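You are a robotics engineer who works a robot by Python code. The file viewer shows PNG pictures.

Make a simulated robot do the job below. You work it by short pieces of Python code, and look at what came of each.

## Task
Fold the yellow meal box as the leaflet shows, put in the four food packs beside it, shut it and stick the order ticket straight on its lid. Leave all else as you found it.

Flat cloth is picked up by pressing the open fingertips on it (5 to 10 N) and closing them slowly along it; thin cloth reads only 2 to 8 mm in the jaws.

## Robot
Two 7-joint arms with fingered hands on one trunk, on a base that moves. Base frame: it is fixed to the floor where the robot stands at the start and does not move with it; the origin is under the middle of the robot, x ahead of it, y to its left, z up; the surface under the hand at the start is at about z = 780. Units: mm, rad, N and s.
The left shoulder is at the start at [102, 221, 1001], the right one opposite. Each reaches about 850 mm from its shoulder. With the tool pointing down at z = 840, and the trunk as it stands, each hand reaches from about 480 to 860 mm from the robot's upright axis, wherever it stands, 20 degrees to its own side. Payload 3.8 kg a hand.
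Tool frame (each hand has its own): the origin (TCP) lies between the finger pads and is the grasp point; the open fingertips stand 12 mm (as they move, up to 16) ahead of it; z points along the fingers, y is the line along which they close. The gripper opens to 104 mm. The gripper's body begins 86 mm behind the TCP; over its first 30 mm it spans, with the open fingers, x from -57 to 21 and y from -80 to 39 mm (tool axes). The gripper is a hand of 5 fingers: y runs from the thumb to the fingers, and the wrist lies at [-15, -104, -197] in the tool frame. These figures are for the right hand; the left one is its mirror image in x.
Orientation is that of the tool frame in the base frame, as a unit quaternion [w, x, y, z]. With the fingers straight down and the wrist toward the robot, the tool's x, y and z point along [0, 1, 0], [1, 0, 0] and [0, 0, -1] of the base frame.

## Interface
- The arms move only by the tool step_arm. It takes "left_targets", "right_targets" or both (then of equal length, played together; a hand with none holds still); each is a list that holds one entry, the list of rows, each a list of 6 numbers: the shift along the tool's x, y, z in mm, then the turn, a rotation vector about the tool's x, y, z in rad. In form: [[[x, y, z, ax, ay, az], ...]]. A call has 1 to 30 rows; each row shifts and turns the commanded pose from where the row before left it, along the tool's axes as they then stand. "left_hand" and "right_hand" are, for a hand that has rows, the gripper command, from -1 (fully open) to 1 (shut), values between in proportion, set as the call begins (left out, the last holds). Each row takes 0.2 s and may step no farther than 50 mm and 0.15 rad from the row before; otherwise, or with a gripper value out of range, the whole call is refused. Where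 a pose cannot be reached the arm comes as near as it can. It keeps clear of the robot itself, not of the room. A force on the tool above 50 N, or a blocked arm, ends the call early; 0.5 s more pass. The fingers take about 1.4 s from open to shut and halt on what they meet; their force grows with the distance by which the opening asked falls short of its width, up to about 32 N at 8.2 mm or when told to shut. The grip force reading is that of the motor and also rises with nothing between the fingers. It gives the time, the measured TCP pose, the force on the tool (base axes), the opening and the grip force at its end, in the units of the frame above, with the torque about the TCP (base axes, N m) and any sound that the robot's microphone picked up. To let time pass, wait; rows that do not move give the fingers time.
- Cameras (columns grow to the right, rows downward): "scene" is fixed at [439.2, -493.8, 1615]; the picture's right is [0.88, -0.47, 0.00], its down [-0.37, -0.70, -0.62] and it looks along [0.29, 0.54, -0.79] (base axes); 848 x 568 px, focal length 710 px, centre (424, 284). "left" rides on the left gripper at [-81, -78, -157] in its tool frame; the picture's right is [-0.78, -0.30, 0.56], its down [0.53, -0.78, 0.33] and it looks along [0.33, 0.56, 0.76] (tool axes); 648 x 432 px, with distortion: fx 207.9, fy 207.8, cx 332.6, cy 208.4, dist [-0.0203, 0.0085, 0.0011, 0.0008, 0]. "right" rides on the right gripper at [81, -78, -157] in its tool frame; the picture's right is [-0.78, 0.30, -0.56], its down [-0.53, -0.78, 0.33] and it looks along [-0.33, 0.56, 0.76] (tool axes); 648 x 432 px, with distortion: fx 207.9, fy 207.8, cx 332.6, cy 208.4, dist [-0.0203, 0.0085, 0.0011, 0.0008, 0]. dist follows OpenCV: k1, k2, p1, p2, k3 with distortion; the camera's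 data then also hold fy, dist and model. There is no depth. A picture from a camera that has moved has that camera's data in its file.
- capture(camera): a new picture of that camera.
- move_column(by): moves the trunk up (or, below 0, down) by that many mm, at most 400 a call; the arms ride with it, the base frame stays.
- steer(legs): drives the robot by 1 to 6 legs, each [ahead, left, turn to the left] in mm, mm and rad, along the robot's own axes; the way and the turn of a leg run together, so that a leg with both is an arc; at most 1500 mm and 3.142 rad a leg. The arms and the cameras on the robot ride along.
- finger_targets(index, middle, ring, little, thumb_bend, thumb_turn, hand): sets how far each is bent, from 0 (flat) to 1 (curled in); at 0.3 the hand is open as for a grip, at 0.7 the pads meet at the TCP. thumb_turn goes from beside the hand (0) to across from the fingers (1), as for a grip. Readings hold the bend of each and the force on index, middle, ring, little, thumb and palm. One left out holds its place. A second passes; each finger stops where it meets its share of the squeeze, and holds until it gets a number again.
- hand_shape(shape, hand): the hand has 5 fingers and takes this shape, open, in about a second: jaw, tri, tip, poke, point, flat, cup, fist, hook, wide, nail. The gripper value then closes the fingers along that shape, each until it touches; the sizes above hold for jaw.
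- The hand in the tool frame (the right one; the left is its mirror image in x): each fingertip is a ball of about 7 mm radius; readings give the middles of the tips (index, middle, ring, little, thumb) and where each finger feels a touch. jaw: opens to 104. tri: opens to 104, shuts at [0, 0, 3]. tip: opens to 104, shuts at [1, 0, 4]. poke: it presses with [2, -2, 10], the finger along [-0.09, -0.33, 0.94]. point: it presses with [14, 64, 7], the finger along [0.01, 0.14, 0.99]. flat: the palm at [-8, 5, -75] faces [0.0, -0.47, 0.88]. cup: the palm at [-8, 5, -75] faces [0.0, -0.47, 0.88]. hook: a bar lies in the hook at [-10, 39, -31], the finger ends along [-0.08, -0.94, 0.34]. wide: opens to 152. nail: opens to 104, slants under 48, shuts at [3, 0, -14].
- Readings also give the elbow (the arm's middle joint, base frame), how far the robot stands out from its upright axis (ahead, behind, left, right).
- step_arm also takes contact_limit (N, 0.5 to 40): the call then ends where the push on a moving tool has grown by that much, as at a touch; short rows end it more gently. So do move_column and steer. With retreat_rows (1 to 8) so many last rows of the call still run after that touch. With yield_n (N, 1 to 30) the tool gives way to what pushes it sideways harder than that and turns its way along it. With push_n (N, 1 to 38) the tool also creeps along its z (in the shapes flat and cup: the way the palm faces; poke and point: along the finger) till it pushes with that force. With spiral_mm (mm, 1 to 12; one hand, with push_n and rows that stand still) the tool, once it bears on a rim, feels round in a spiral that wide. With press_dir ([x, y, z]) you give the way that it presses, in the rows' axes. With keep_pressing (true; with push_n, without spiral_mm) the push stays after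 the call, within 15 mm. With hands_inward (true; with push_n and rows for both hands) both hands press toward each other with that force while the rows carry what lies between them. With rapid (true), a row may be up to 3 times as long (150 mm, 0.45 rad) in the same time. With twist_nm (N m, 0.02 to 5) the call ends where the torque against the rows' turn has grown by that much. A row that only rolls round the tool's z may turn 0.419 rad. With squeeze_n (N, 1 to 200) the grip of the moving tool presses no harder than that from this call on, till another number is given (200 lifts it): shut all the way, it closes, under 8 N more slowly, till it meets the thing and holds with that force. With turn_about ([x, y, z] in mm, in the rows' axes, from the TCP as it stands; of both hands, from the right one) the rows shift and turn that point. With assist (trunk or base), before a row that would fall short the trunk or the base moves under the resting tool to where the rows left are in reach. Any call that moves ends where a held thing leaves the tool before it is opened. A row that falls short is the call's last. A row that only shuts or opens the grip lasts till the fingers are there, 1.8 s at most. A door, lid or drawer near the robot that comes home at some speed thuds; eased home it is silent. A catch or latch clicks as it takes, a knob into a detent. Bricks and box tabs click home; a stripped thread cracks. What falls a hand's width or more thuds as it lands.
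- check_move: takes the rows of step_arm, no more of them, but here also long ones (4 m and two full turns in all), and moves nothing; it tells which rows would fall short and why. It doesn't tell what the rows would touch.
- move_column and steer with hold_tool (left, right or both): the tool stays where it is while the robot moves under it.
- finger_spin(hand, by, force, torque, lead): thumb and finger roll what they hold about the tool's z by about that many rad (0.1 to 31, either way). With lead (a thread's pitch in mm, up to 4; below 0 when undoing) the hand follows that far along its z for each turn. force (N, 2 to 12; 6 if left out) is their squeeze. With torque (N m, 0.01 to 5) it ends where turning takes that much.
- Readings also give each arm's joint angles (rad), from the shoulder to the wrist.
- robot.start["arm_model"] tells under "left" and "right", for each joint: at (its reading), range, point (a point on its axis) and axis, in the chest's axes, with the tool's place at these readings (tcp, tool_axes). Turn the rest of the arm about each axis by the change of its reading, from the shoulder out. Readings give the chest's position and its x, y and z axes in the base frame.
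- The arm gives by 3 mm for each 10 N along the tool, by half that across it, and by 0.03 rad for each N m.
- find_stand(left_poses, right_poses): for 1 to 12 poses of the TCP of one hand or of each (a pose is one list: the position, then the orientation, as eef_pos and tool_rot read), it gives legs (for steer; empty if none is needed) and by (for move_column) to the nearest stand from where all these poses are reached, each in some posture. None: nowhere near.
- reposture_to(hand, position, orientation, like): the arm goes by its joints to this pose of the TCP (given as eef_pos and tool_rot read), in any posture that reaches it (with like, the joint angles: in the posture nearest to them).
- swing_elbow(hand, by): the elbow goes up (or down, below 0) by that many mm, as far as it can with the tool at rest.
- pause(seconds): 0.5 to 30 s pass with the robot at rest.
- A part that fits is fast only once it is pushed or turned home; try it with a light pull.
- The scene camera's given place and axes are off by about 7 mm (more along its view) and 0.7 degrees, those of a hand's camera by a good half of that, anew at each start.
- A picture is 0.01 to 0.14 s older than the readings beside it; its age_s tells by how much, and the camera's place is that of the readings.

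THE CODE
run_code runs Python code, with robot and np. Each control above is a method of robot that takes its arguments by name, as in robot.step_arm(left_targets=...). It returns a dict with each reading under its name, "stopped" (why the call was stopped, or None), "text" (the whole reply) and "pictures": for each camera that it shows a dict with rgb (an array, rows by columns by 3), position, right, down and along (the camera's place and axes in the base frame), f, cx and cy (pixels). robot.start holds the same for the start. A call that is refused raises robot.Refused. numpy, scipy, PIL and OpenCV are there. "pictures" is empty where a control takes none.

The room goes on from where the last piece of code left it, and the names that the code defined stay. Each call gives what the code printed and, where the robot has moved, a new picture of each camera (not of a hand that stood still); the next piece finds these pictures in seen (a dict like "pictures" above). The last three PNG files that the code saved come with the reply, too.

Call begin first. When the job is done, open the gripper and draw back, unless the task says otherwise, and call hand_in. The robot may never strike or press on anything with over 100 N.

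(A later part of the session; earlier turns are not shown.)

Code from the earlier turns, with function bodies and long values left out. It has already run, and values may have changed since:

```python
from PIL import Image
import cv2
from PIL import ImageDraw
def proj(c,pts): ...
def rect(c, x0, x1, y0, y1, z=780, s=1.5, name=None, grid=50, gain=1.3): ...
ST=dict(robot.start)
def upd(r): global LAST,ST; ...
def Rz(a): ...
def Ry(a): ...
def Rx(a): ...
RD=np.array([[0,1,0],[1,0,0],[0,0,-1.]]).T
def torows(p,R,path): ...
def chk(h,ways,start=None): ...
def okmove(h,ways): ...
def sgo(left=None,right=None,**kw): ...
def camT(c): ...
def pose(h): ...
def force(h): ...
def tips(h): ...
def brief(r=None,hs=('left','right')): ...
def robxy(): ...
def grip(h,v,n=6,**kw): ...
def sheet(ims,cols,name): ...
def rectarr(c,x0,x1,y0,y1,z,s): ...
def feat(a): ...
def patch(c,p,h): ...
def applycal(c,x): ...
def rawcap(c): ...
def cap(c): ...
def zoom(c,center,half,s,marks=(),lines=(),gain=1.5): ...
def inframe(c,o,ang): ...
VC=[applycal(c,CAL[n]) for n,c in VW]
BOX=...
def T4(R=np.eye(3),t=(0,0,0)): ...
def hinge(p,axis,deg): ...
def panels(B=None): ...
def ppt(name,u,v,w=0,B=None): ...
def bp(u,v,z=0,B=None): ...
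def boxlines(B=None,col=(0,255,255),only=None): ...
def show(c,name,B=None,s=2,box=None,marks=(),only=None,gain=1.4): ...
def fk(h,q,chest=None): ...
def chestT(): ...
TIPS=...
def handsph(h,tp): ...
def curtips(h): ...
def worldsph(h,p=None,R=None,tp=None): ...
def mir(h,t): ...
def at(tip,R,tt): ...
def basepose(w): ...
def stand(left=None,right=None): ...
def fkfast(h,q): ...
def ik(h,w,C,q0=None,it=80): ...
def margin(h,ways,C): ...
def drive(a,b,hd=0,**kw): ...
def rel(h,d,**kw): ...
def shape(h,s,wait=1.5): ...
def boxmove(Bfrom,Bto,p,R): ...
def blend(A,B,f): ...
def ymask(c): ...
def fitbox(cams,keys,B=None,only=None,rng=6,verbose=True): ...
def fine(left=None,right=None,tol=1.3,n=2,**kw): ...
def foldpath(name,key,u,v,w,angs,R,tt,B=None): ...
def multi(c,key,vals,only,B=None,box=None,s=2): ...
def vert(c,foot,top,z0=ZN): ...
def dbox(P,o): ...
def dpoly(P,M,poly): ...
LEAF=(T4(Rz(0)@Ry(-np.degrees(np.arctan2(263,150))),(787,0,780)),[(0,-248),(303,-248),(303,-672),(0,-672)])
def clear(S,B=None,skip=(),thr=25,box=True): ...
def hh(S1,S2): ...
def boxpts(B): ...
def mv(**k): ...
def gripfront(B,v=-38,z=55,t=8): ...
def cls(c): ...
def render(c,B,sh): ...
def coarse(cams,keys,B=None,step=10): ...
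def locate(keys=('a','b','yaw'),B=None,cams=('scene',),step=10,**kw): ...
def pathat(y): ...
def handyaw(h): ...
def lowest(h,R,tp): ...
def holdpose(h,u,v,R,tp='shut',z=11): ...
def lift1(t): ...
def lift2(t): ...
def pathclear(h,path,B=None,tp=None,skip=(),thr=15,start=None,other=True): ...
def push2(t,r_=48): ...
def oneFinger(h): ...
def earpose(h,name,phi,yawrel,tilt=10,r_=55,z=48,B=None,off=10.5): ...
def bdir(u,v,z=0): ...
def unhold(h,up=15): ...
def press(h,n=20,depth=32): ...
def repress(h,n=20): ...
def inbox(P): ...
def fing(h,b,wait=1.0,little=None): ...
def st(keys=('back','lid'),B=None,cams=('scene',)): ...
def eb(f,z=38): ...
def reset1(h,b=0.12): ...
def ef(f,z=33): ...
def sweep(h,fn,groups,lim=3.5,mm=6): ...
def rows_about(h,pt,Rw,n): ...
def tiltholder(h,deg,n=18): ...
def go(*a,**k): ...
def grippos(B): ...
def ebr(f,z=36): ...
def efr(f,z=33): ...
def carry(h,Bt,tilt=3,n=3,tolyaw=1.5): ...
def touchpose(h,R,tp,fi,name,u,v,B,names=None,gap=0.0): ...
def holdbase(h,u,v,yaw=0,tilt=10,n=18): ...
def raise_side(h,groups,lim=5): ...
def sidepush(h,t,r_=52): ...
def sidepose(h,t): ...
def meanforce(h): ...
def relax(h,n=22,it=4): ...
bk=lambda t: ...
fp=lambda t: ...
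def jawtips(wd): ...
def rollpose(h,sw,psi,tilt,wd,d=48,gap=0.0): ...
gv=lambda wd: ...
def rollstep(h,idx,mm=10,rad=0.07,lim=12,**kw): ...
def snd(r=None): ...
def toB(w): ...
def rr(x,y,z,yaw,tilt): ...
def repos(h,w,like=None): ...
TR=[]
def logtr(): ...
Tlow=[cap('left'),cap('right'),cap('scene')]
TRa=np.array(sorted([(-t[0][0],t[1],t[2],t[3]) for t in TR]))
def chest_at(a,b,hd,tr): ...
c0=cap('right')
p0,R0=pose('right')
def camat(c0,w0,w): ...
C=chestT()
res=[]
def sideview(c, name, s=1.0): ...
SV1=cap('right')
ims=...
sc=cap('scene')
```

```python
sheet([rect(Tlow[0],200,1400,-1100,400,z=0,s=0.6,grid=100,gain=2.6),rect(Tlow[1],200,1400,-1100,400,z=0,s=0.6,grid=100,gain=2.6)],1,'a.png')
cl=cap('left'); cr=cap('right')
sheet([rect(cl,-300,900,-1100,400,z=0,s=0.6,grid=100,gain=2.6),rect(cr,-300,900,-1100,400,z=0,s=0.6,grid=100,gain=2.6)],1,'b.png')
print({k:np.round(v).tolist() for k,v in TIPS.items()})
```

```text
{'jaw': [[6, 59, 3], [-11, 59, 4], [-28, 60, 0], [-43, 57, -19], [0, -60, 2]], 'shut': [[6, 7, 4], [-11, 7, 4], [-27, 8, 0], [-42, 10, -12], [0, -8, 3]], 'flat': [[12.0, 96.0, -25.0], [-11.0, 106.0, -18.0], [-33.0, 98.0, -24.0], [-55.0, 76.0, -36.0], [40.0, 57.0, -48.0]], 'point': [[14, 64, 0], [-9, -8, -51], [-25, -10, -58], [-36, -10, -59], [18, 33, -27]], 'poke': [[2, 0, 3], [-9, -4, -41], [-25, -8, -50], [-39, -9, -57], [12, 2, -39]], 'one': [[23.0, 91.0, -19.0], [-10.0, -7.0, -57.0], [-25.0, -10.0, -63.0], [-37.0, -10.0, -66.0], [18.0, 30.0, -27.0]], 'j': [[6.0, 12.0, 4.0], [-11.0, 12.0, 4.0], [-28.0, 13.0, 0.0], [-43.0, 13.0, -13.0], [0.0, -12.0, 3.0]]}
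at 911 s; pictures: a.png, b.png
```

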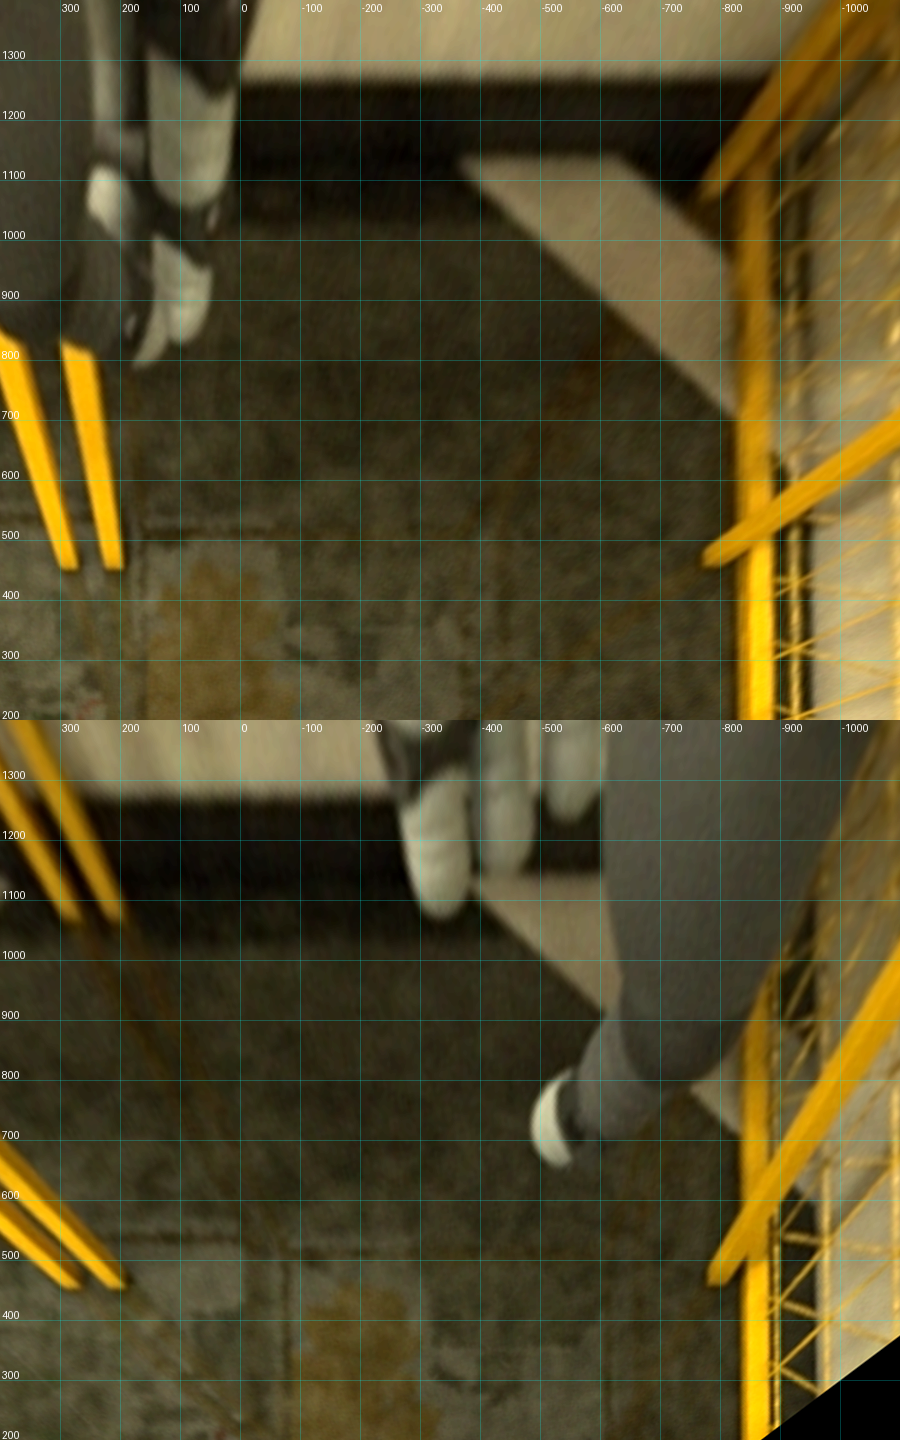

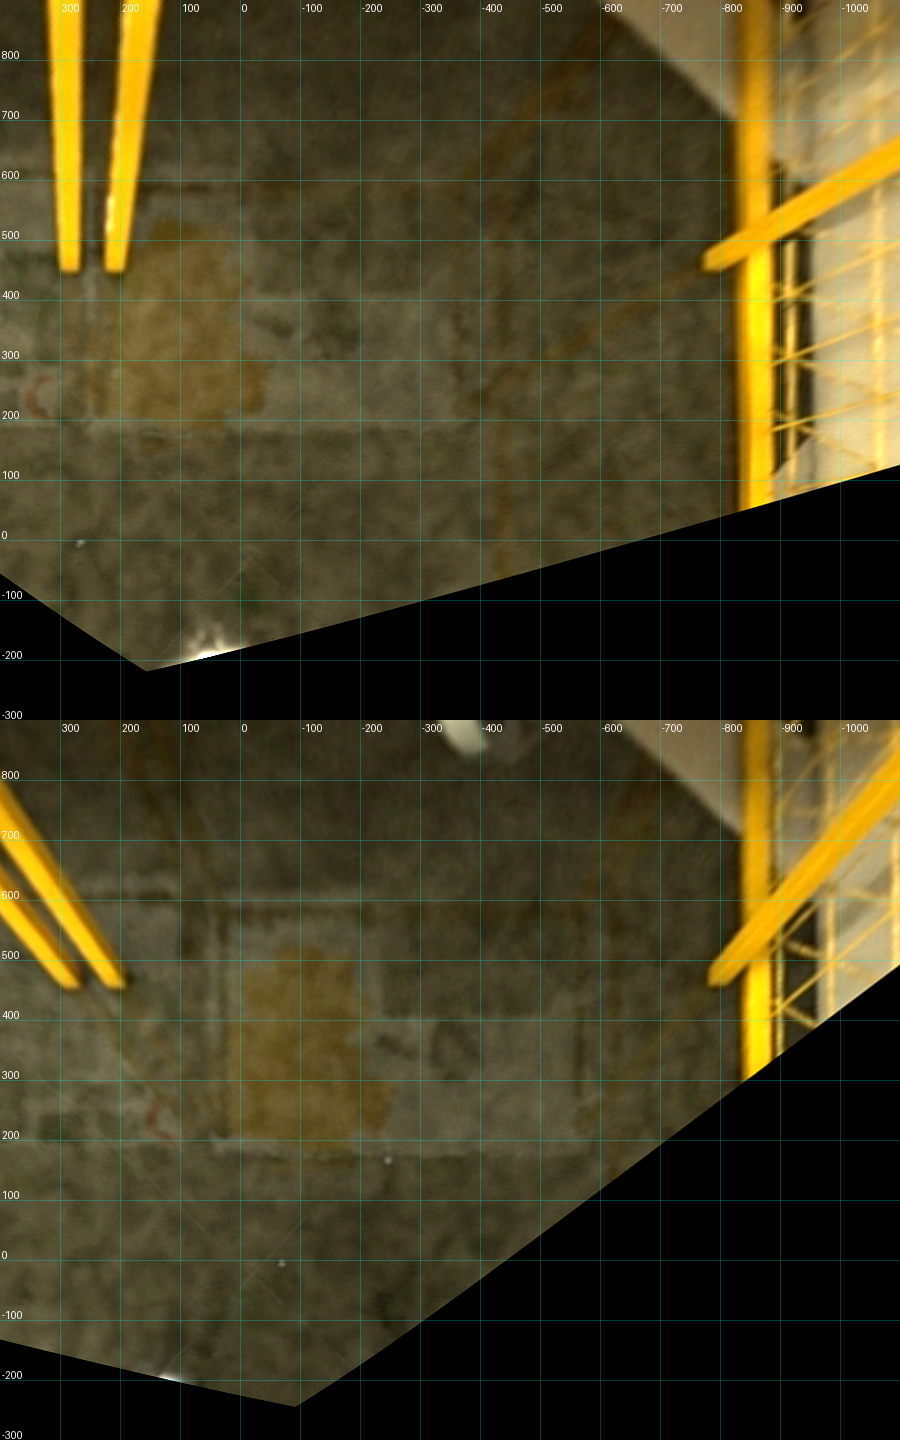

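```python
import time
from scipy.optimize import minimize, differential_evolution
LM=T4(LEAF[0][:3,:3],LEAF[0][:3,3])
def dleaf(P):
    L=(P-LM[:3,3])@LM[:3,:3]; return dbox(L,(0,303,-672,-248,-4,1))
def envd(S):
    P=S[:,:3]; r=S[:,3]
    return {'leaf':(dleaf(P)-r).min(),'supp':(dbox(P,(900,985,-595,-328,780,930))-r).min(),'wall':(1150-P[:,0]-r).min(),'rwall':(P[:,1]+825-r).min(),'printer':(dbox(P,(615,785,-512,-372,780,858))-r).min()}
def armsph(S,E,W):
    t=np.linspace(0,1,9)[:,None]
    return np.r_[np.c_[S+(E-S)*t,np.full(9,52.)],np.c_[E+(W-E)*t,[52,42,34,31,31,31,31,36,52]]]
def elbow(S,W,sw):
    d=W-S; L=np.linalg.norm(d); Lc=min(L,622.9); n=d/L; x=(294**2-329**2+Lc**2)/(2*Lc); hgt=np.sqrt(max(294**2-x*x,0))
    up=np.array([0,0,1.])-n*n[2]; up/=np.linalg.norm(up); sd=np.cross(up,n)
    return S+n*x+hgt*(np.cos(sw)*up+np.sin(sw)*sd),L
HS={k:handsph('right',k) for k in('flat','point')}; HS['g']=handsph('right',jawtips(60))
for k in HS: HS[k][-4]=[85,-84,-166,31]
def evalp(x,mode,tgt,tip,verbose=False):
    yaw,tilt,roll,sw,sb,sz,sa=x
    R=Rz(yaw)@Ry(-tilt)@Rx(roll)@RD; p=np.array(tgt)-R@np.array(tip)
    H=HS[mode]; Sh=np.c_[H[:,:3]@R.T+p,H[:,3]]; W=p+R@np.array([-15,-104,-197.]); S=np.array([sa,sb,sz]); E,L=elbow(S,W,np.radians(sw))
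    d=envd(np.r_[Sh,armsph(S,E,W)]); d['reach']=(608-L)*2+15
    d['table']=(Sh[:,2]-Sh[:,3]).min()-780+40
    f=(W-E)/329; d['j6']=(108-np.degrees(np.arccos(f@(R@np.array([0,.6,.8])))))*2+15
    if verbose: print(np.round(x),{k:round(v) for k,v in d.items()},'W',np.round(W),'E',np.round(E),'L',round(L))
    return -min(d.values())
t0=time.time()
for mode,tgt,tip,bnd in [('g',(1066,-523,789),(0,0,3),[(100,130),(-8,8),(-35,35)]),('g',(1066,-523,789),(0,0,3),[(-80,-50),(-8,8),(-35,35)]),('g',(1066,-523,789),(0,0,3),[(10,40),(-8,8),(-35,35)]),('g',(1066,-523,789),(0,0,3),[(190,220),(-8,8),(-35,35)]),
    ('flat',(1066,-523,803),(-11,106,-18),[(-40,130),(-75,-25),(-25,25)]),('point',(1066,-523,803),(14,64,0),[(-40,130),(-60,0),(-25,25)])]:
    r=differential_evolution(evalp,bnd+[(-100,100),(-345,-150),(1150,1385),(505,515)],args=(mode,tgt,tip),maxiter=40,popsize=10,seed=1,polish=False)
    print(mode,round(-r.fun,1)); evalp(r.x,mode,tgt,tip,True)
print(time.time()-t0)
```

```text
g -13.8
[ 102.   -4.  -24.  -68. -344. 1165.  514.] {'leaf': -14, 'supp': 0, 'wall': 53, 'rwall': 148, 'printer': 169, 'reach': 21, 'table': 36, 'j6': 88} W [1019. -625.  985.] E [ 725. -541. 1107.] L 605
g 7.3
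[ -50.   -8.  -10.   13. -344. 1217.  514.] {'leaf': 7, 'supp': 24, 'wall': 7, 'rwall': 230, 'printer': 233, 'reach': 90, 'table': 36, 'j6': 167} W [1031. -452. 1001.] E [ 806. -377. 1229.] L 571
g -15.5
[  26.   -7.   -8.  -62. -329. 1181.  514.] {'leaf': -15, 'supp': -8, 'wall': 12, 'rwall': 218, 'printer': 168, 'reach': 127, 'table': 36, 'j6': 170} W [ 988. -546. 1000.] E [ 701. -555. 1161.] L 552
g -13.0
[ 2.100e+02  1.000e+00  3.300e+01 -1.500e+01 -3.360e+02  1.156e+03
  5.150e+02] {'leaf': -13, 'supp': 0, 'wall': -11, 'rwall': 272, 'printer': 179, 'reach': -6, 'table': 30, 'j6': 54} W [1096. -364.  946.] E [ 800. -359. 1090.] L 619
flat 40.5
[-1.700e+01 -4.800e+01  1.000e+00  4.000e+00 -3.310e+02  1.196e+03
  5.110e+02] {'leaf': 60, 'supp': 41, 'wall': 40, 'rwall': 245, 'printer': 251, 'reach': 47, 'table': 57, 'j6': 85} W [1057. -528. 1079.] E [ 787. -424. 1235.] L 592
point 39.4
[ -29.  -33.  -23.   55. -326. 1212.  511.] {'leaf': 40, 'supp': 39, 'wall': 39, 'rwall': 262, 'printer': 244, 'reach': 61, 'table': 56, 'j6': 112} W [1059. -463. 1057.] E [ 805. -310. 1198.] L 585
6.383437156677246
at 911 s; pictures: none, as the robot has not moved
```

```python
BOX.update(a=481,b=-31.5,yaw=4.6,back=85,lid=0.8,dL=12,dR=0)
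def wallgrip(h,B,u=-15,z=48,tilt=0):
    s=-1 if h=='right' else 1
    return (bp(u,s*120.5,z,B),Rz(B['yaw']-s*90)@Ry(-tilt)@RD)
Bt=mv(a=525,b=100,yaw=0)
W=[(wallgrip('right',BOX)[0]+[0,0,70],wallgrip('right',BOX)[1]),wallgrip('right',BOX),wallgrip('right',Bt),(wallgrip('right',Bt)[0]+[0,0,70],wallgrip('right',Bt)[1])]
for a in (-40,0,40):
    print(a,[(b,hd,round(margin('right',W,chest_at(a,b,hd,256)),2)) for b in (-150,-60) for hd in (0,20)])
print(robxy(),pose('left')[0],pose('right')[0])
```

```text
-40 [(-150, 0, np.float64(0.11)), (-150, 20, np.float64(0.64)), (-60, 0, np.float64(0.41)), (-60, 20, np.float64(0.63))]
0 [(-150, 0, np.float64(0.41)), (-150, 20, np.float64(0.6)), (-60, 0, np.float64(0.57)), (-60, 20, np.float64(0.56))]
40 [(-150, 0, np.float64(0.5)), (-150, 20, np.float64(0.44)), (-60, 0, np.float64(0.59)), (-60, 20, np.float64(0.4))]
(np.float64(-540.6442761984455), np.float64(19.68417165793346), np.float64(0.18377640422271924)) [  3.43670569 279.603092   982.3       ] [ 2.29831736e-01 -2.34959991e+02  9.49300000e+02]
at 911 s; pictures: none, as the robot has not moved
```

```python
w=rr(290,360,690,-15,15); print(okmove('left',[rr(440,340,850,-20,20),w]))
sgo(left=[rr(440,340,850,-20,20),w],mm=45); print(LAST['left_joint angles'],LAST['left_elbow'],LAST['stands out'])
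sgo(right=rr(470,-230,950,70,10),rh=gv(40),squeeze_n=20,quiet=True)
drive(-250,-80,0); drive(-5,-80,0); brief(LAST,('left','right')); print(LAST['stands out'])
BOX.update(locate(('a','b','yaw','back','lid'),cams=('scene','right'),step=3))
```

```text
None
t 913.5 stopped: None
  left [-251.5  380.8  691.7] z [ 0.25 -0.06 -0.97] y [ 0.94 -0.24  0.26] F [-0.1 -0.5 -0.6] w 0.0 ff [0.0, 0.1, 0.0, 0.1, 0.0, 0.0]
[-0.918, 0.764, 0.248, 1.974, 1.475, -0.147, -0.833] [-775.4, 185.9, 1049.9] [593.0, 375.0, 498.0, 555.0]
at [-239.1  -79.5    0.5] None
at [  2.6 -80.2   0.1] None
t 920.3 stopped: None
  left [293.1 279.8 691.8] z [ 0.25 -0.06 -0.97] y [ 0.93 -0.25  0.26] F [-0.3 -0.3  0.1] w 0.0 ff [0.0, 0.0, 0.1, 0.0, 0.0, 0.1]
  right [ 473.  -310.5  949.4] z [ 0.06  0.16 -0.99] y [0.34 0.92 0.17] F [-0.   0.2 -1.1] w 36.4 ff [0.0, 0.0, 0.0, 0.1, 0.0, 0.1]
[535.0, 361.0, 498.0, 546.0]
{'a': 479.7, 'b': -30.5, 'yaw': 4.6, 'back': 82.9, 'lid': 3.3} n 334 med 0.47
at 920 s; pictures: scene, right, left
```

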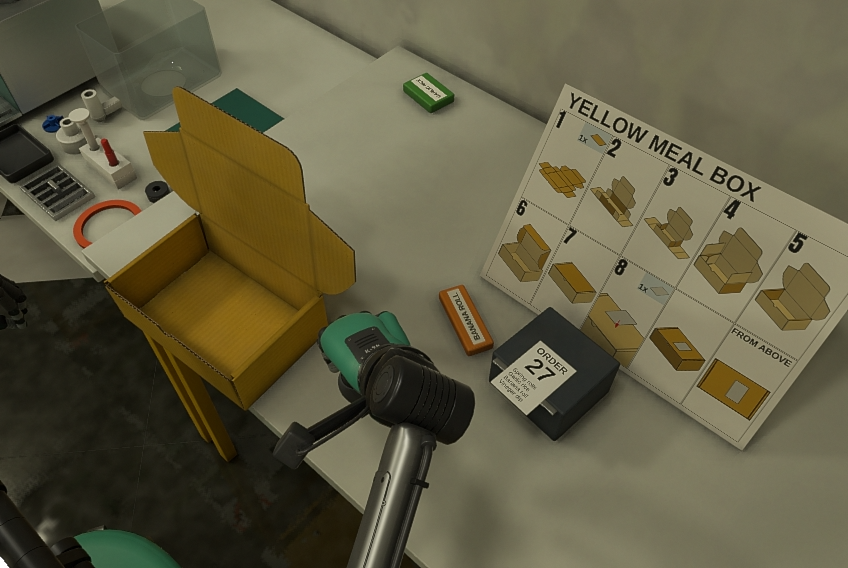

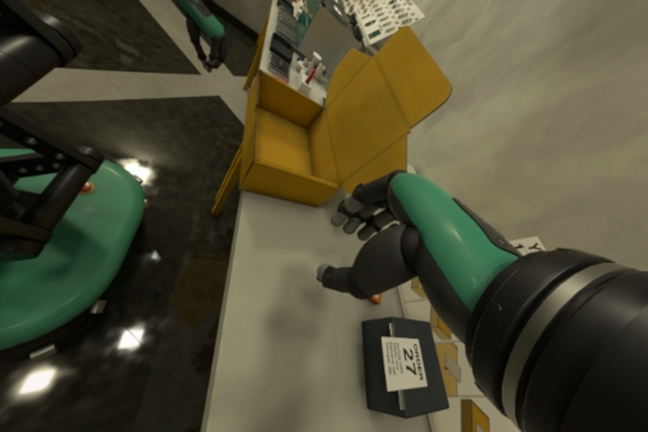

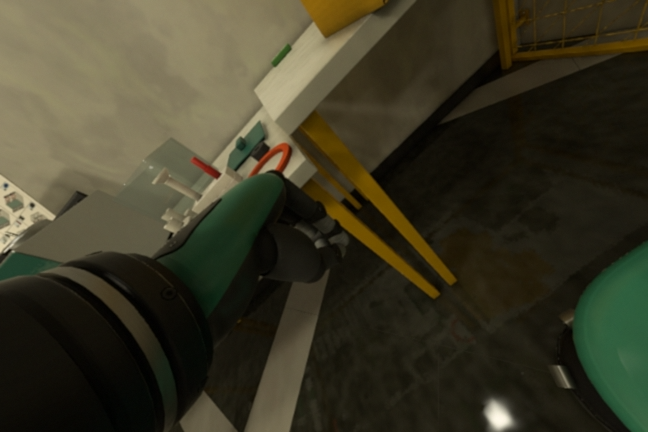

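```python
w=wallgrip('right',BOX); up=(w[0]+[0,0,70],w[1])
print(pathclear('right',[up,w],thr=25))
sgo(right=[up],mm=30,quiet=True); fine(right=up); sgo(right=w,mm=12,contact_limit=4); fine(right=w)
r=grip('right',1,8,squeeze_n=16); brief(r,('right',))
p,R=pose('right'); w2=wallgrip('right',Bt)
r=sgo(right=(np.r_[w2[0][:2],p[2]+0.5],w2[1]),mm=7,rad=0.02)
upd(robot.pause(seconds=0.6))
BOX.update(locate(('a','b','yaw','back','lid'),dict(BOX,a=Bt['a'],b=Bt['b'],yaw=0),cams=('scene',),step=5))
show(cap('scene'),'a.png',BOX,s=3,box=(40,20,400,400))
```

```text
{'iR': 15, 'tR': 16, 'sR': 14, 'eFR': 18, 'eBR': 19}
  ! right off by 4.7 mm 0.2 deg
t 926.9 stopped: None
  right [ 473.1 -153.2  825.2] z [ 0. -0. -1.] y [-0.09  1.   -0.  ] F [-0.1 -0.3  0.3] w 36.4 ff [0.0, 0.1, 0.0, 0.1, 0.0, 0.0]
  ! right off by 3.4 mm 0.4 deg
t 930.5 stopped: None
  right [ 475.3 -151.9  827.8] z [-0. -0. -1.] y [-0.08  1.   -0.  ] F [-0.6  0.1 -0.6] w 2.6 ff [10.4, 3.5, 1.8, 0.3, 15.8, 0.0]
t 935.0 stopped: None
  right [509.6 -20.  829.7] z [ 0.  0. -1.] y [-0.  1.  0.] F [0.6 0.4 0.3] w 2.5 ff [10.3, 3.1, 2.2, 0.0, 15.5, 0.1]
{'a': 541.0, 'b': 97.2, 'yaw': -7.0, 'back': 85.9, 'lid': -0.3} n 189 med 0.29
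at 936 s; pictures: scene, right, a.png
```

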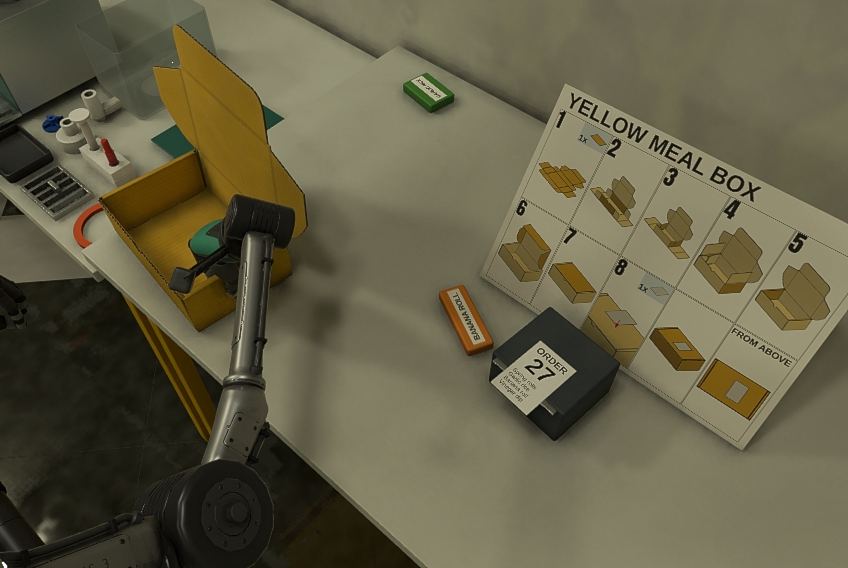

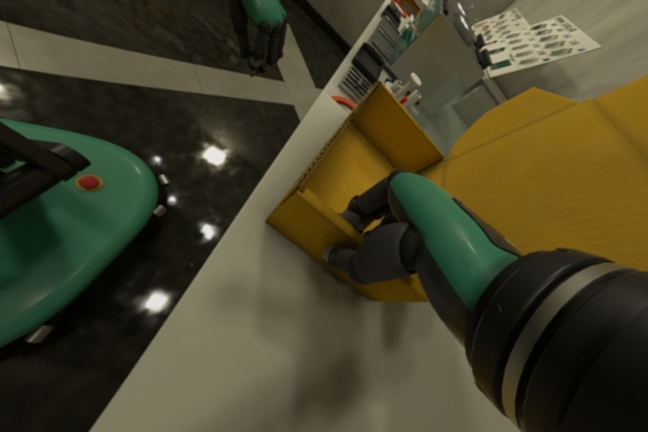

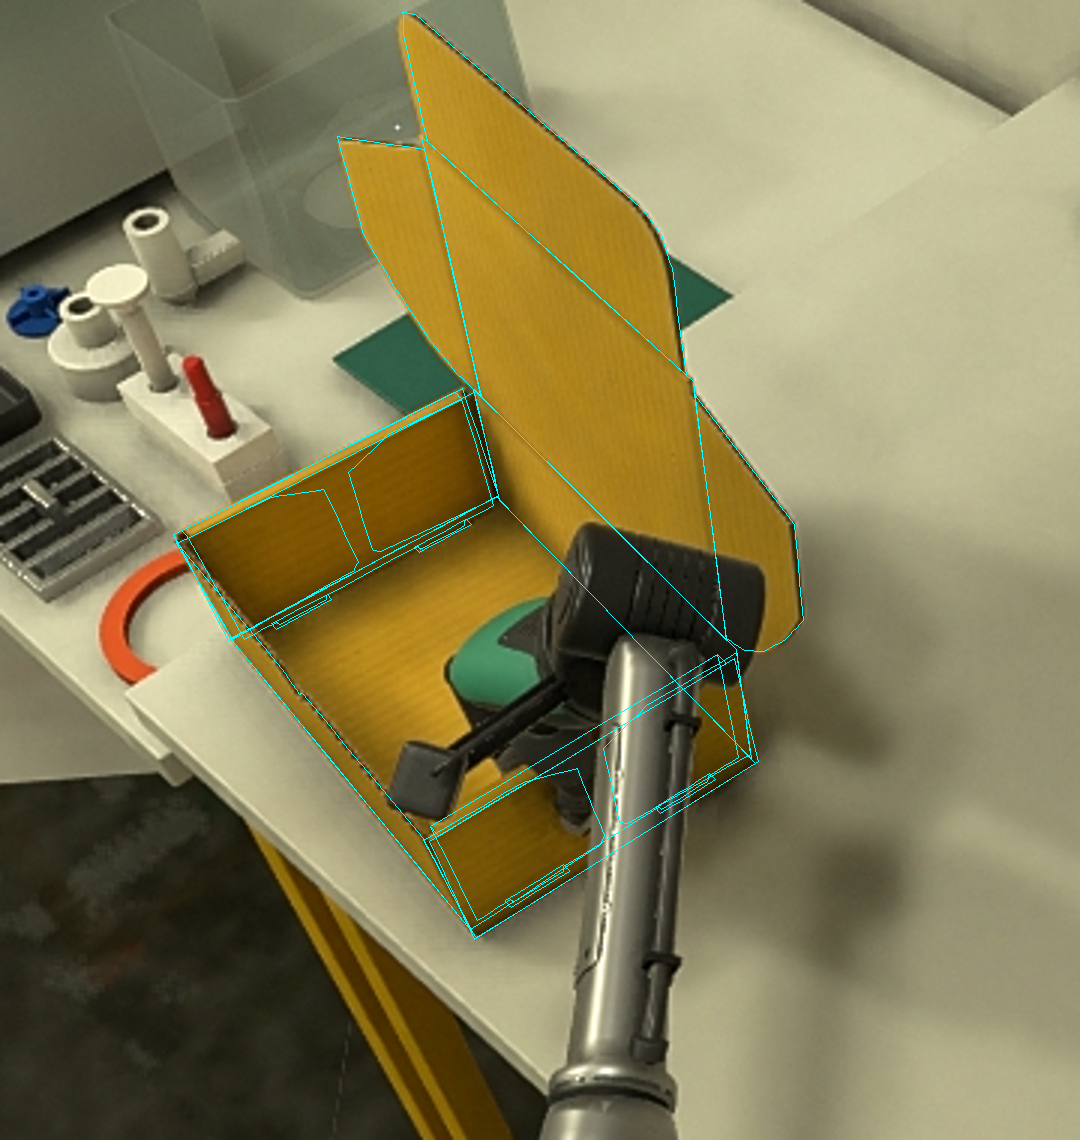

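```python
p,R=pose('right'); sgo(right=(p+[0,0,0],Rz(7)@R),rad=0.02); 
r=grip('right',gv(40),6); brief(r,('right',))
p,R=pose('right'); sgo(right=[(p+[0,0,70],R),(p+[-10,-120,110],R@Rx(-10))],mm=25)
BOX.update(locate(('a','b','yaw','back','lid'),dict(BOX,a=Bt['a'],b=Bt['b'],yaw=0),cams=('scene','right'),step=5))
show(cap('scene'),'a.png',False,s=5,box=(80,130,320,350))
```

```text
t 937.2 stopped: None
  right [511.4 -20.2 828.6] z [ 0.  0. -1.] y [-0.12  0.99  0.  ] F [ 0.3 -0.1  0.4] w 2.6 ff [11.2, 2.8, 1.6, 0.0, 15.7, 0.0]
t 939.8 stopped: None
  right [511.1 -20.1 828.6] z [ 0.  0. -1.] y [-0.12  0.99  0.  ] F [ 0.4 -0.1 -0.1] w 38.6 ff [0.0, 0.0, 0.1, 0.1, 0.0, 0.0]
t 942.1 stopped: None
  right [ 501.3 -138.5  939.9] z [-0.02  0.17 -0.99] y [-0.12  0.98  0.17] F [-0.  -0.3  0.3] w 38.6 ff [0.0, 0.0, 0.0, 0.0, 0.0, 0.0]
{'a': 530.1, 'b': 100.0, 'yaw': -1.5, 'back': 86.2, 'lid': -0.5} n 421 med 0.51
at 942 s; pictures: scene, right, a.png
```

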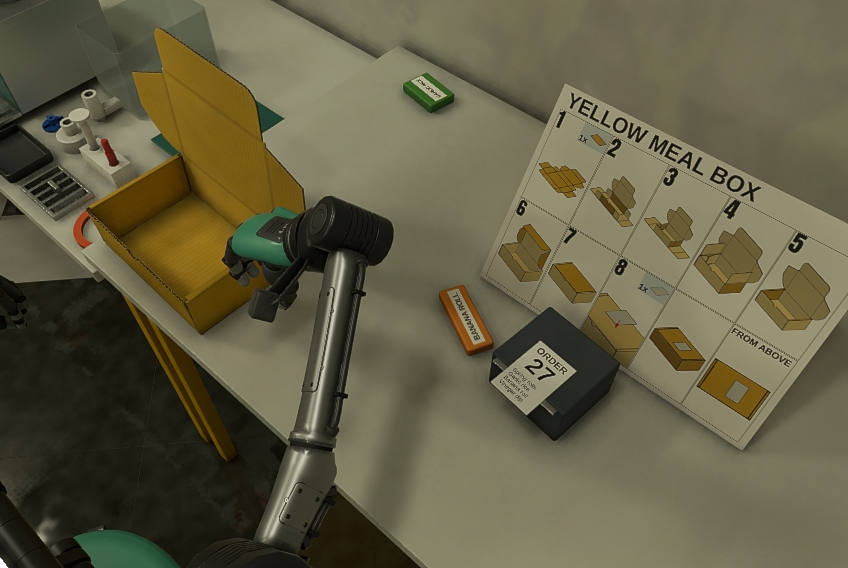

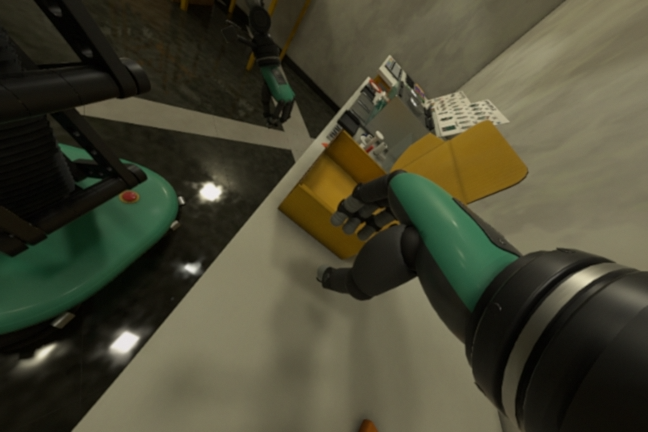

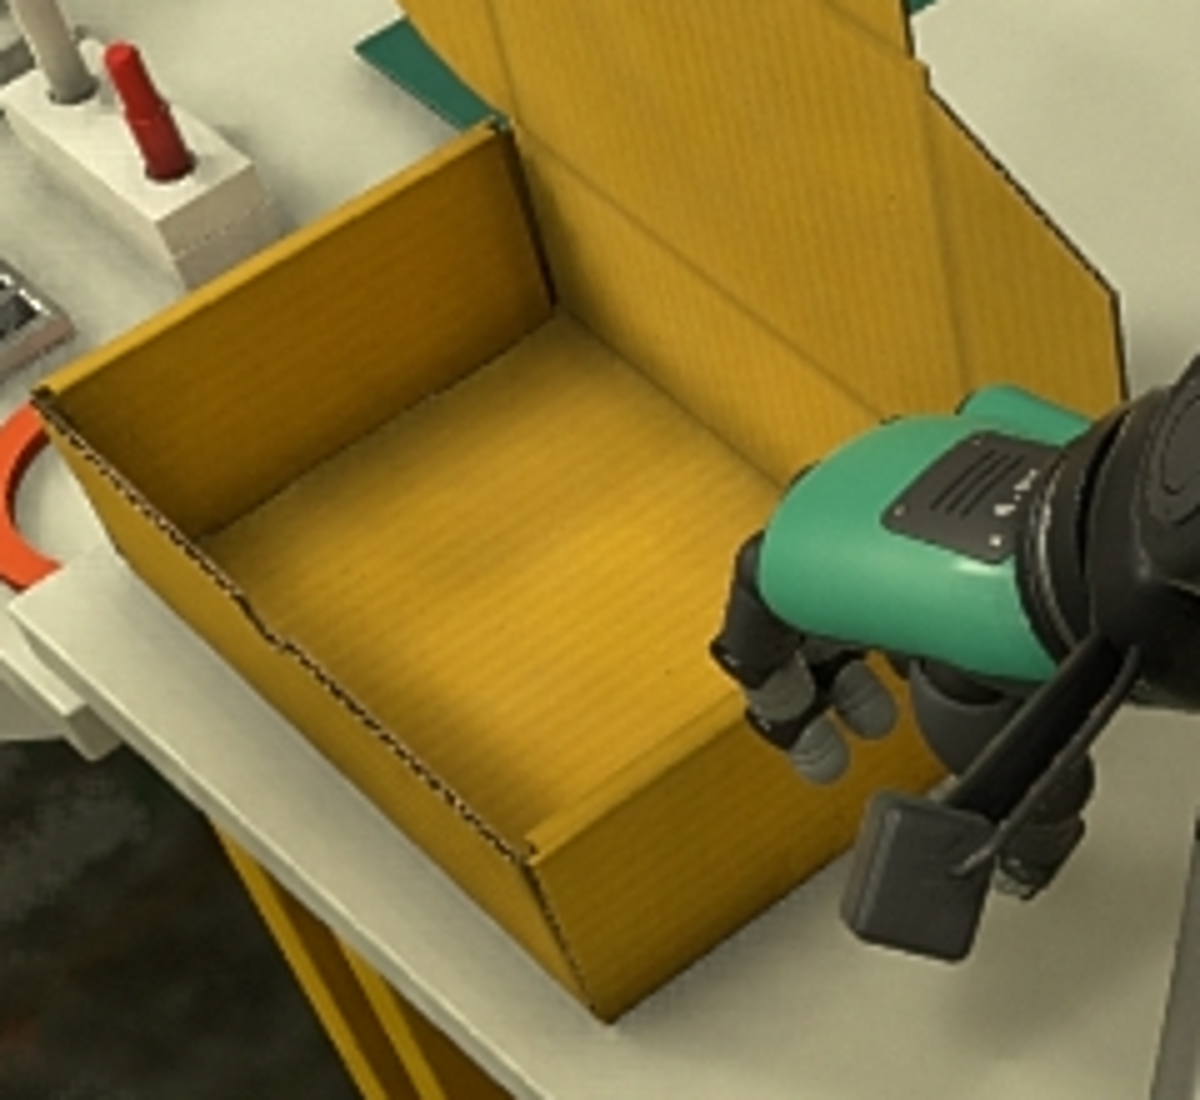

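```python
sgo(right=rr(470,-200,980,50,15),quiet=True)
drive(-230,-100,0); drive(-230,-100,90); print(LAST['stands out'])
drive(-230,-300,90)
def armnow(h='right'):
    Tt,P=fk(h,ST[h+'_joint angles']); return P[1],P[3],P[5]
def Rf(yaw,tilt,roll=0): return Rz(yaw)@Ry(-tilt)@Rx(roll)@RD
def flatpose(tip,yaw,tilt=-45,roll=0): return at(tip,Rf(yaw,tilt,roll),TIPS['flat'][1])
for tr in (300,360):
  for sb in (-340,):
    C=chest_at(290,sb,90,tr)
    for yaw in (-45,-20,0,30,60,90):
        o=[]
        for b in (-560,-400,-250,-120):
            w=flatpose((1066,b,800),yaw,-42); q,e,mg,P=ik('right',w,C)
            H=HS['flat']; Sh=np.c_[H[:,:3]@w[1].T+w[0],H[:,3]]; d=envd(np.r_[Sh,armsph(P[1],P[3],P[5])]); k=min(d,key=d.get)
            o.append((round(e),round(float(mg),2),k,round(d[k]),round(P[3][2])))
        print(tr,sb,yaw,o)
```

```text
! right off by 4.1 mm 0.7 deg
at [-2.269e+02 -1.035e+02 -1.000e-01] None
at [-228.3  -94.3   92.3] None
[532.0, 367.0, 498.0, 553.0]
at [-233.1 -301.4   90.4] None
300 -340 -45 [(0, 0.22, 'leaf', 8, 1088), (0, 0.28, 'leaf', 0, 1058), (0, 0.32, 'leaf', -4, 1064), (0, 0.25, 'wall', 15, 1096)]
300 -340 -20 [(0, 0.23, 'leaf', 5, 1088), (0, 0.26, 'leaf', -2, 1059), (0, 0.3, 'leaf', -1, 1064), (0, 0.36, 'leaf', 32, 1095)]
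300 -340 0 [(0, 0.18, 'leaf', 6, 1093), (0, 0.25, 'leaf', -2, 1060), (0, 0.28, 'leaf', 0, 1065), (0, 0.38, 'leaf', 26, 1093)]
300 -340 30 [(0, 0.0, 'leaf', 10, 1112), (0, 0.25, 'leaf', 1, 1062), (0, 0.27, 'leaf', -2, 1066), (0, 0.36, 'leaf', 19, 1093)]
300 -340 60 [(6, -0.31, 'leaf', -9, 1149), (0, 0.3, 'leaf', -9, 1067), (0, 0.28, 'leaf', -7, 1067), (0, 0.3, 'leaf', 17, 1097)]
300 -340 90 [(26, -0.27, 'leaf', -1, 1148), (0, 0.22, 'leaf', -1, 1081), (0, 0.34, 'leaf', -1, 1072), (0, 0.13, 'leaf', 21, 1112)]
360 -340 -45 [(0, 0.05, 'wall', 15, 1142), (0, 0.4, 'leaf', 11, 1101), (0, 0.36, 'leaf', 13, 1109), (0, -0.05, 'wall', 15, 1153)]
360 -340 -20 [(0, 0.06, 'leaf', 18, 1141), (0, 0.38, 'leaf', 8, 1101), (0, 0.42, 'leaf', 13, 1108), (0, 0.11, 'leaf', 58, 1147)]
360 -340 0 [(0, 0.0, 'supp', 16, 1148), (0, 0.37, 'leaf', 8, 1102), (0, 0.4, 'leaf', 12, 1108), (0, 0.17, 'leaf', 48, 1146)]
360 -340 30 [(0, -0.36, 'leaf', 10, 1184), (0, 0.38, 'leaf', 10, 1106), (0, 0.4, 'leaf', 14, 1110), (0, 0.17, 'leaf', 39, 1149)]
360 -340 60 [(20, -0.27, 'leaf', -9, 1188), (0, 0.23, 'leaf', -9, 1119), (0, 0.31, 'leaf', -7, 1117), (0, 0.05, 'leaf', 42, 1161)]
360 -340 90 [(37, -0.27, 'leaf', -1, 1187), (0, 0.01, 'leaf', -1, 1145), (0, 0.13, 'leaf', -1, 1135), (0, -0.34, 'wall', 28, 1183)]
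at 953 s; pictures: scene, right, left
```

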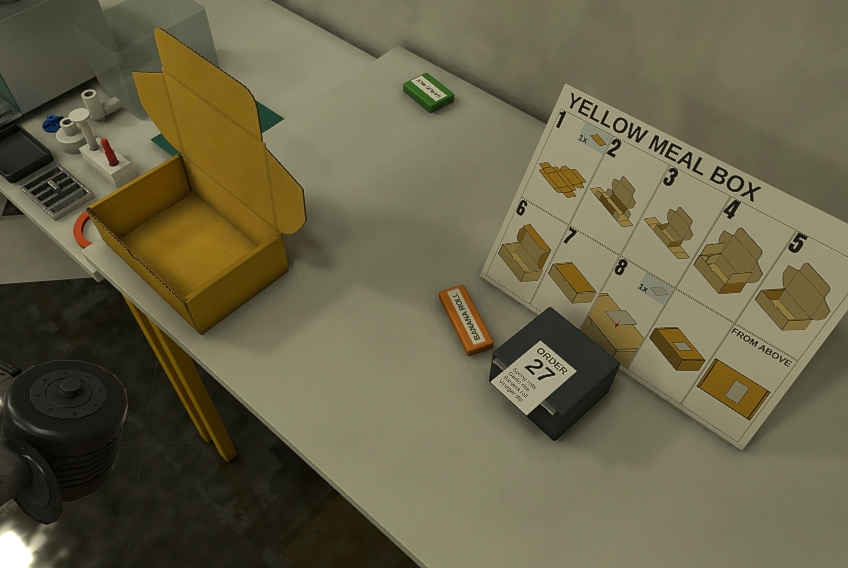

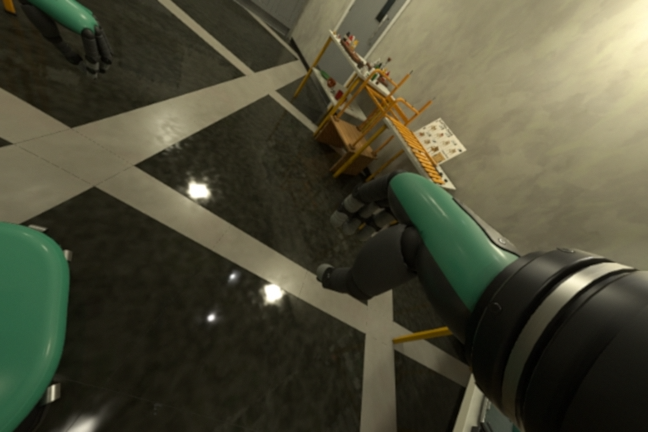

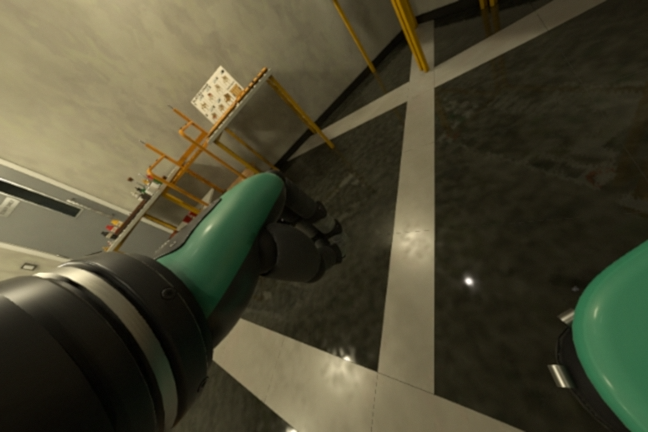

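```python
upd(robot.move_column(by=170)); logtr()
p,R=pose('right')
path=[(np.array([150,60,1120.]),Rf(95,10)),(np.array([330,-140,1080.]),Rf(40,-10)),(np.array([430,-300,1000.]),Rf(-10,-30))]
print(okmove('right',path)); sgo(right=path,mm=45)
shape('right','flat',1.5)
print(np.round(curtips('right')),LAST['right_joint angles'],np.round(armnow()[1]))
OFF=np.array([robxy()[0]-290,robxy()[1]+340,0.]); OFF[2]=100
def virt(h='right',off=None):
    off=OFF if off is None else off
    S,E,W=[x-off for x in armnow(h)]; H=worldsph(h); H[-4,3]=31; H[:,:3]-=off
    d=envd(np.r_[H,armsph(S,E,W)]); print('  S',np.round(S),'E',np.round(E),'W',np.round(W),{k:round(v) for k,v in d.items()},ST[h+'_joint angles'],ST['trunk travel left (down, up)'])
w=flatpose(np.array((1066,-400,803))+OFF,-15,-44); sgo(right=w,mm=20); virt()
r=upd(robot.swing_elbow(hand='right',by=200)); print(r['text'][-300:] if r['stopped'] else ''); brief(r,('right',)); virt()
```

```text
[-427.   29.] [-3.2100e+01 -3.0000e-01  1.3575e+03] 0.18 [532.0, 377.0, 523.0, 538.0] None
None
t 960.9 stopped: None
  right [ 431.8 -303.3 1001.3] z [-0.5   0.09 -0.86] y [ 0.85 -0.15 -0.51] F [-0.4 -0.4  0.8] w 38.6 ff [0.1, 0.1, 0.1, 0.0, 0.0, 0.0]
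  ! right off by 4.0 mm 0.4 deg
[[ 12.  95. -24.]
 [-11. 106. -20.]
 [-34.  97. -24.]
 [-54.  73. -33.]
 [ 40.  58. -47.]] [-0.801, 0.471, 1.349, 1.632, 0.824, -1.67, 0.709] [ 148. -468. 1182.]
t 964.8 stopped: None
  right [ 461.8 -328.8  961.2] z [-0.67  0.18 -0.72] y [ 0.7  -0.18 -0.69] F [0.  0.  0.1] w 0.0 ff [0.1, 0.0, 0.1, 0.0, 0.1, 0.0]
  S [ 513. -333. 1258.] E [ 719. -468. 1097.] W [1040. -399. 1077.] {'leaf': 13, 'supp': 30, 'wall': 58, 'rwall': 305, 'printer': 187} [-0.726, 0.679, 1.335, 1.091, 0.922, -1.669, 0.541] [-427.0, 29.0]

t 966.1 stopped: None
  right [ 461.8 -328.5  961.7] z [-0.67  0.18 -0.72] y [ 0.7  -0.18 -0.69] F [1.6 1.1 1.6] w 0.0 ff [0.1, 0.1, 0.1, 0.0, 0.0, 0.0]
  > right hand out of reach, approached as far as the arm can: row 1
  S [ 512. -335. 1259.] E [ 737. -498. 1166.] W [1039. -400. 1077.] {'leaf': 31, 'supp': 30, 'wall': 59, 'rwall': 275, 'printer': 242} [-1.119, 0.787, 1.112, 1.087, 1.424, -1.408, 0.646] [-427.0, 29.0]
at 966 s; pictures: scene, right, left
```

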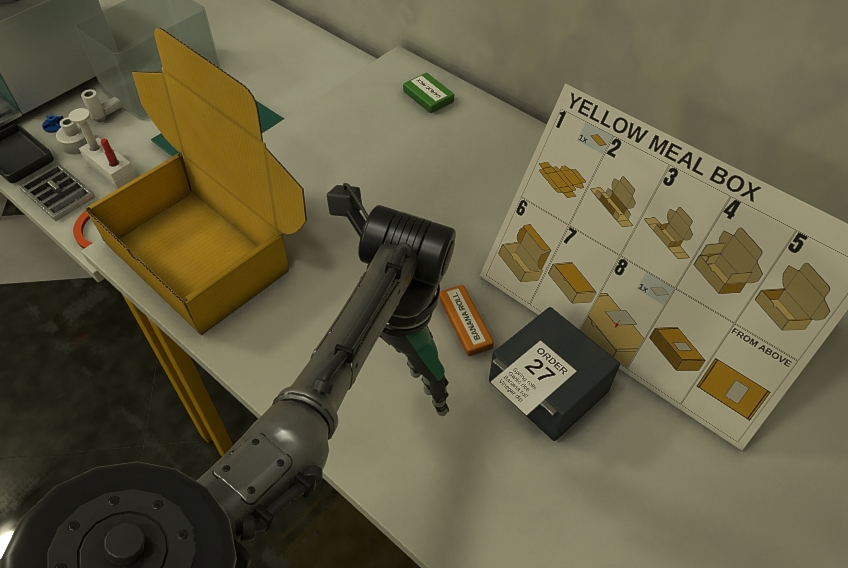

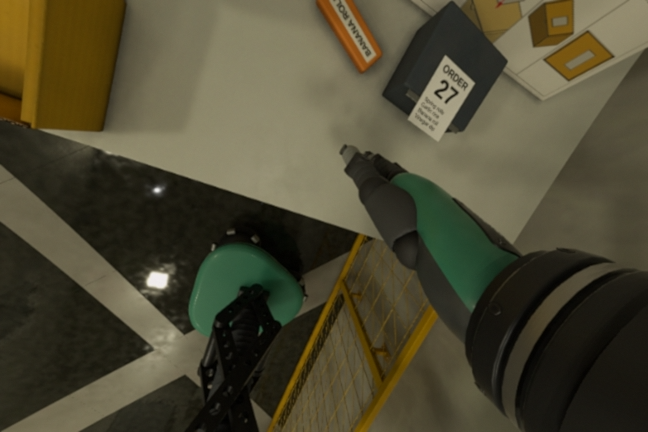

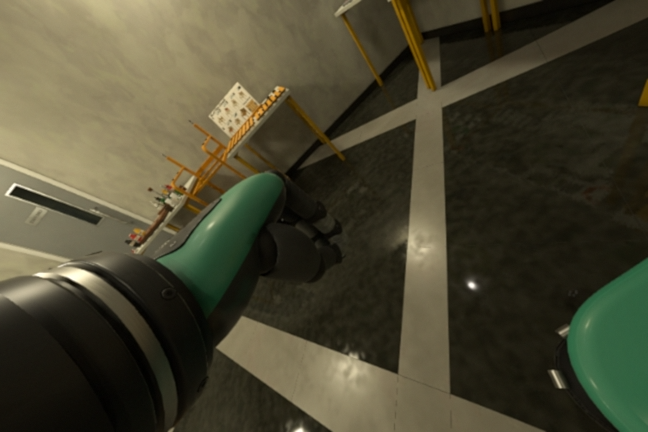

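```python
for b in (-480,-560,-480,-400,-320,-240,-160):
    w=flatpose(np.array((1066,b,803))+OFF+([0,0,0]),-15,-47)
    r=go(right=w,mm=15,quiet=True); print(b,r['stopped']); virt()
```

```text
! right off by 4.1 mm 0.2 deg
-480 None
  S [ 511. -334. 1258.] E [ 724. -496. 1137.] W [1048. -481. 1081.] {'leaf': 28, 'supp': 35, 'wall': 50, 'rwall': 277, 'printer': 227} [-0.96, 0.714, 1.342, 0.899, 1.166, -1.602, 0.387] [-427.0, 29.0]
-560 None
  S [ 511. -334. 1258.] E [ 741. -485. 1156.] W [1053. -560. 1080.] {'leaf': 34, 'supp': 38, 'wall': 45, 'rwall': 213, 'printer': 246} [-1.004, 0.801, 1.401, 0.545, 1.178, -1.546, 0.11] [-427.0, 29.0]
-480 None
  S [ 511. -333. 1258.] E [ 729. -489. 1137.] W [1053. -483. 1079.] {'leaf': 26, 'supp': 38, 'wall': 45, 'rwall': 284, 'printer': 227} [-0.941, 0.738, 1.344, 0.845, 1.152, -1.602, 0.356] [-427.0, 29.0]
-400 None
  S [ 511. -334. 1258.] E [ 732. -472. 1124.] W [1051. -400. 1078.] {'leaf': 21, 'supp': 36, 'wall': 47, 'rwall': 301, 'printer': 214} [-0.845, 0.759, 1.253, 1.002, 1.119, -1.627, 0.559] [-427.0, 29.0]
-320 None
  S [ 511. -334. 1258.] E [ 747. -437. 1118.] W [1053. -322. 1079.] {'leaf': 19, 'supp': 41, 'wall': 45, 'rwall': 336, 'printer': 208} [-0.705, 0.846, 1.126, 1.014, 1.103, -1.63, 0.696] [-427.0, 29.0]
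-240 None
  S [ 512. -332. 1257.] E [ 765. -389. 1119.] W [1055. -238. 1078.] {'leaf': 19, 'supp': 72, 'wall': 43, 'rwall': 384, 'printer': 209} [-0.503, 0.96, 0.911, 0.946, 1.089, -1.62, 0.815] [-427.0, 29.0]
  ! right off by 3.6 mm 0.3 deg
-160 None
  S [ 512. -332. 1257.] E [ 775. -334. 1126.] W [1052. -161. 1081.] {'leaf': 29, 'supp': 134, 'wall': 46, 'rwall': 439, 'printer': 219} [-0.192, 1.056, 0.618, 0.817, 1.086, -1.593, 0.888] [-427.0, 29.0]
at 977 s; pictures: scene, right
```

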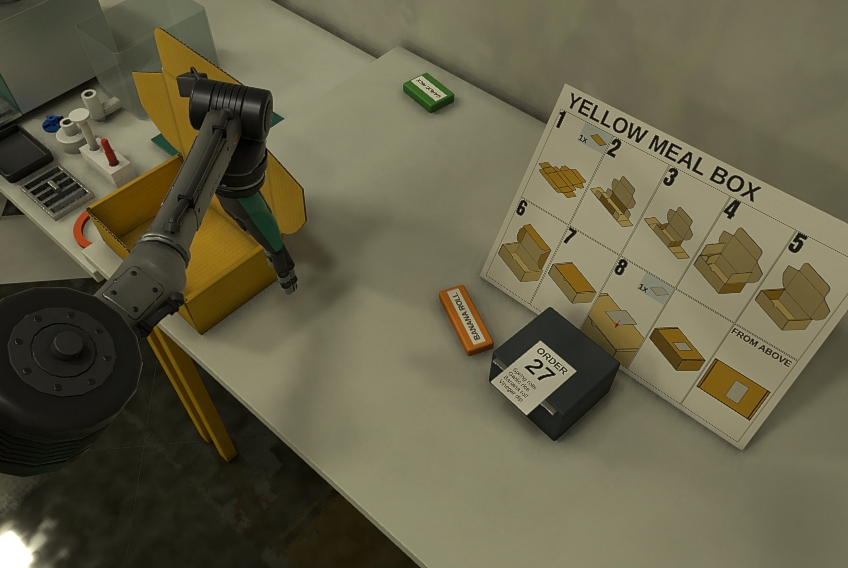

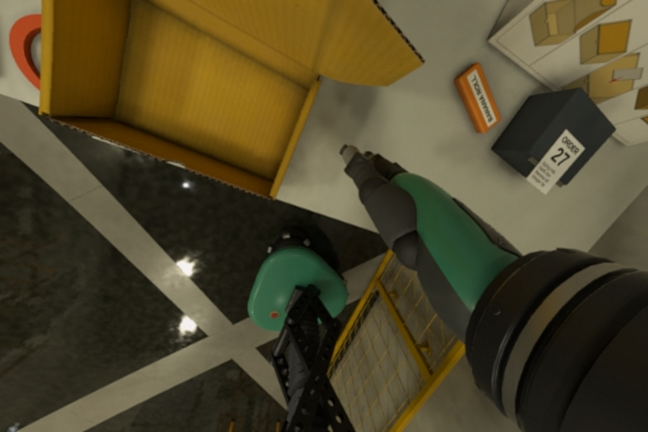

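```python
w=flatpose((520,-290,980),-15,-45); sgo(right=w,mm=25,quiet=True)
upd(robot.move_column(by=-100)); logtr()
drive(-30,-320,90); brief(LAST,('right',))
w=flatpose((708,-284,835),-15,-45); print(pathclear('right',[w],thr=40)); sgo(right=w,mm=15); fine(right=w); virt(off=np.zeros(3))
sc=cap('scene'); cr=cap('right')
sheet([rect(sc,630,790,-370,-210,z=796,s=4,grid=20),rect(cr,630,790,-370,-210,z=796,s=4,grid=20)],2,'a.png')
BOX.update(locate(('a','b','yaw'),cams=('scene',),step=3))
```

```text
[-327.  129.] [-2.0200e+01 -7.0000e-01  1.2555e+03] 2.64 [328.0, 377.0, 531.0, 781.0] None
at [ -28.1 -325.    89.5] None
t 983.8 stopped: None
  right [ 643.3 -281.4  938.5] z [-0.68  0.19 -0.71] y [ 0.69 -0.19 -0.7 ] F [-0.6  0.2  0.1] w 0.0 ff [0.0, 0.0, 0.0, 0.0, 0.1, 0.0]
{'banana': 22}
t 984.9 stopped: None
  right [ 625.5 -249.6  895.7] z [-0.68  0.18 -0.71] y [ 0.69 -0.19 -0.7 ] F [-0.5 -0.4  0. ] w 0.0 ff [0.0, 0.0, 0.0, 0.0, 0.0, 0.0]
  S [ 194. -305. 1253.] E [ 397. -439. 1089.] W [ 686. -284. 1110.] {'leaf': 88, 'supp': 190, 'wall': 412, 'rwall': 334, 'printer': 44} [-0.681, 0.672, 1.239, 1.396, 1.014, -1.784, 0.843] [-327.0, 130.0]
{'a': 529.9, 'b': 99.2, 'yaw': -1.4} n 197 med 0.29
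at 985 s; pictures: scene, right, left, a.png
```

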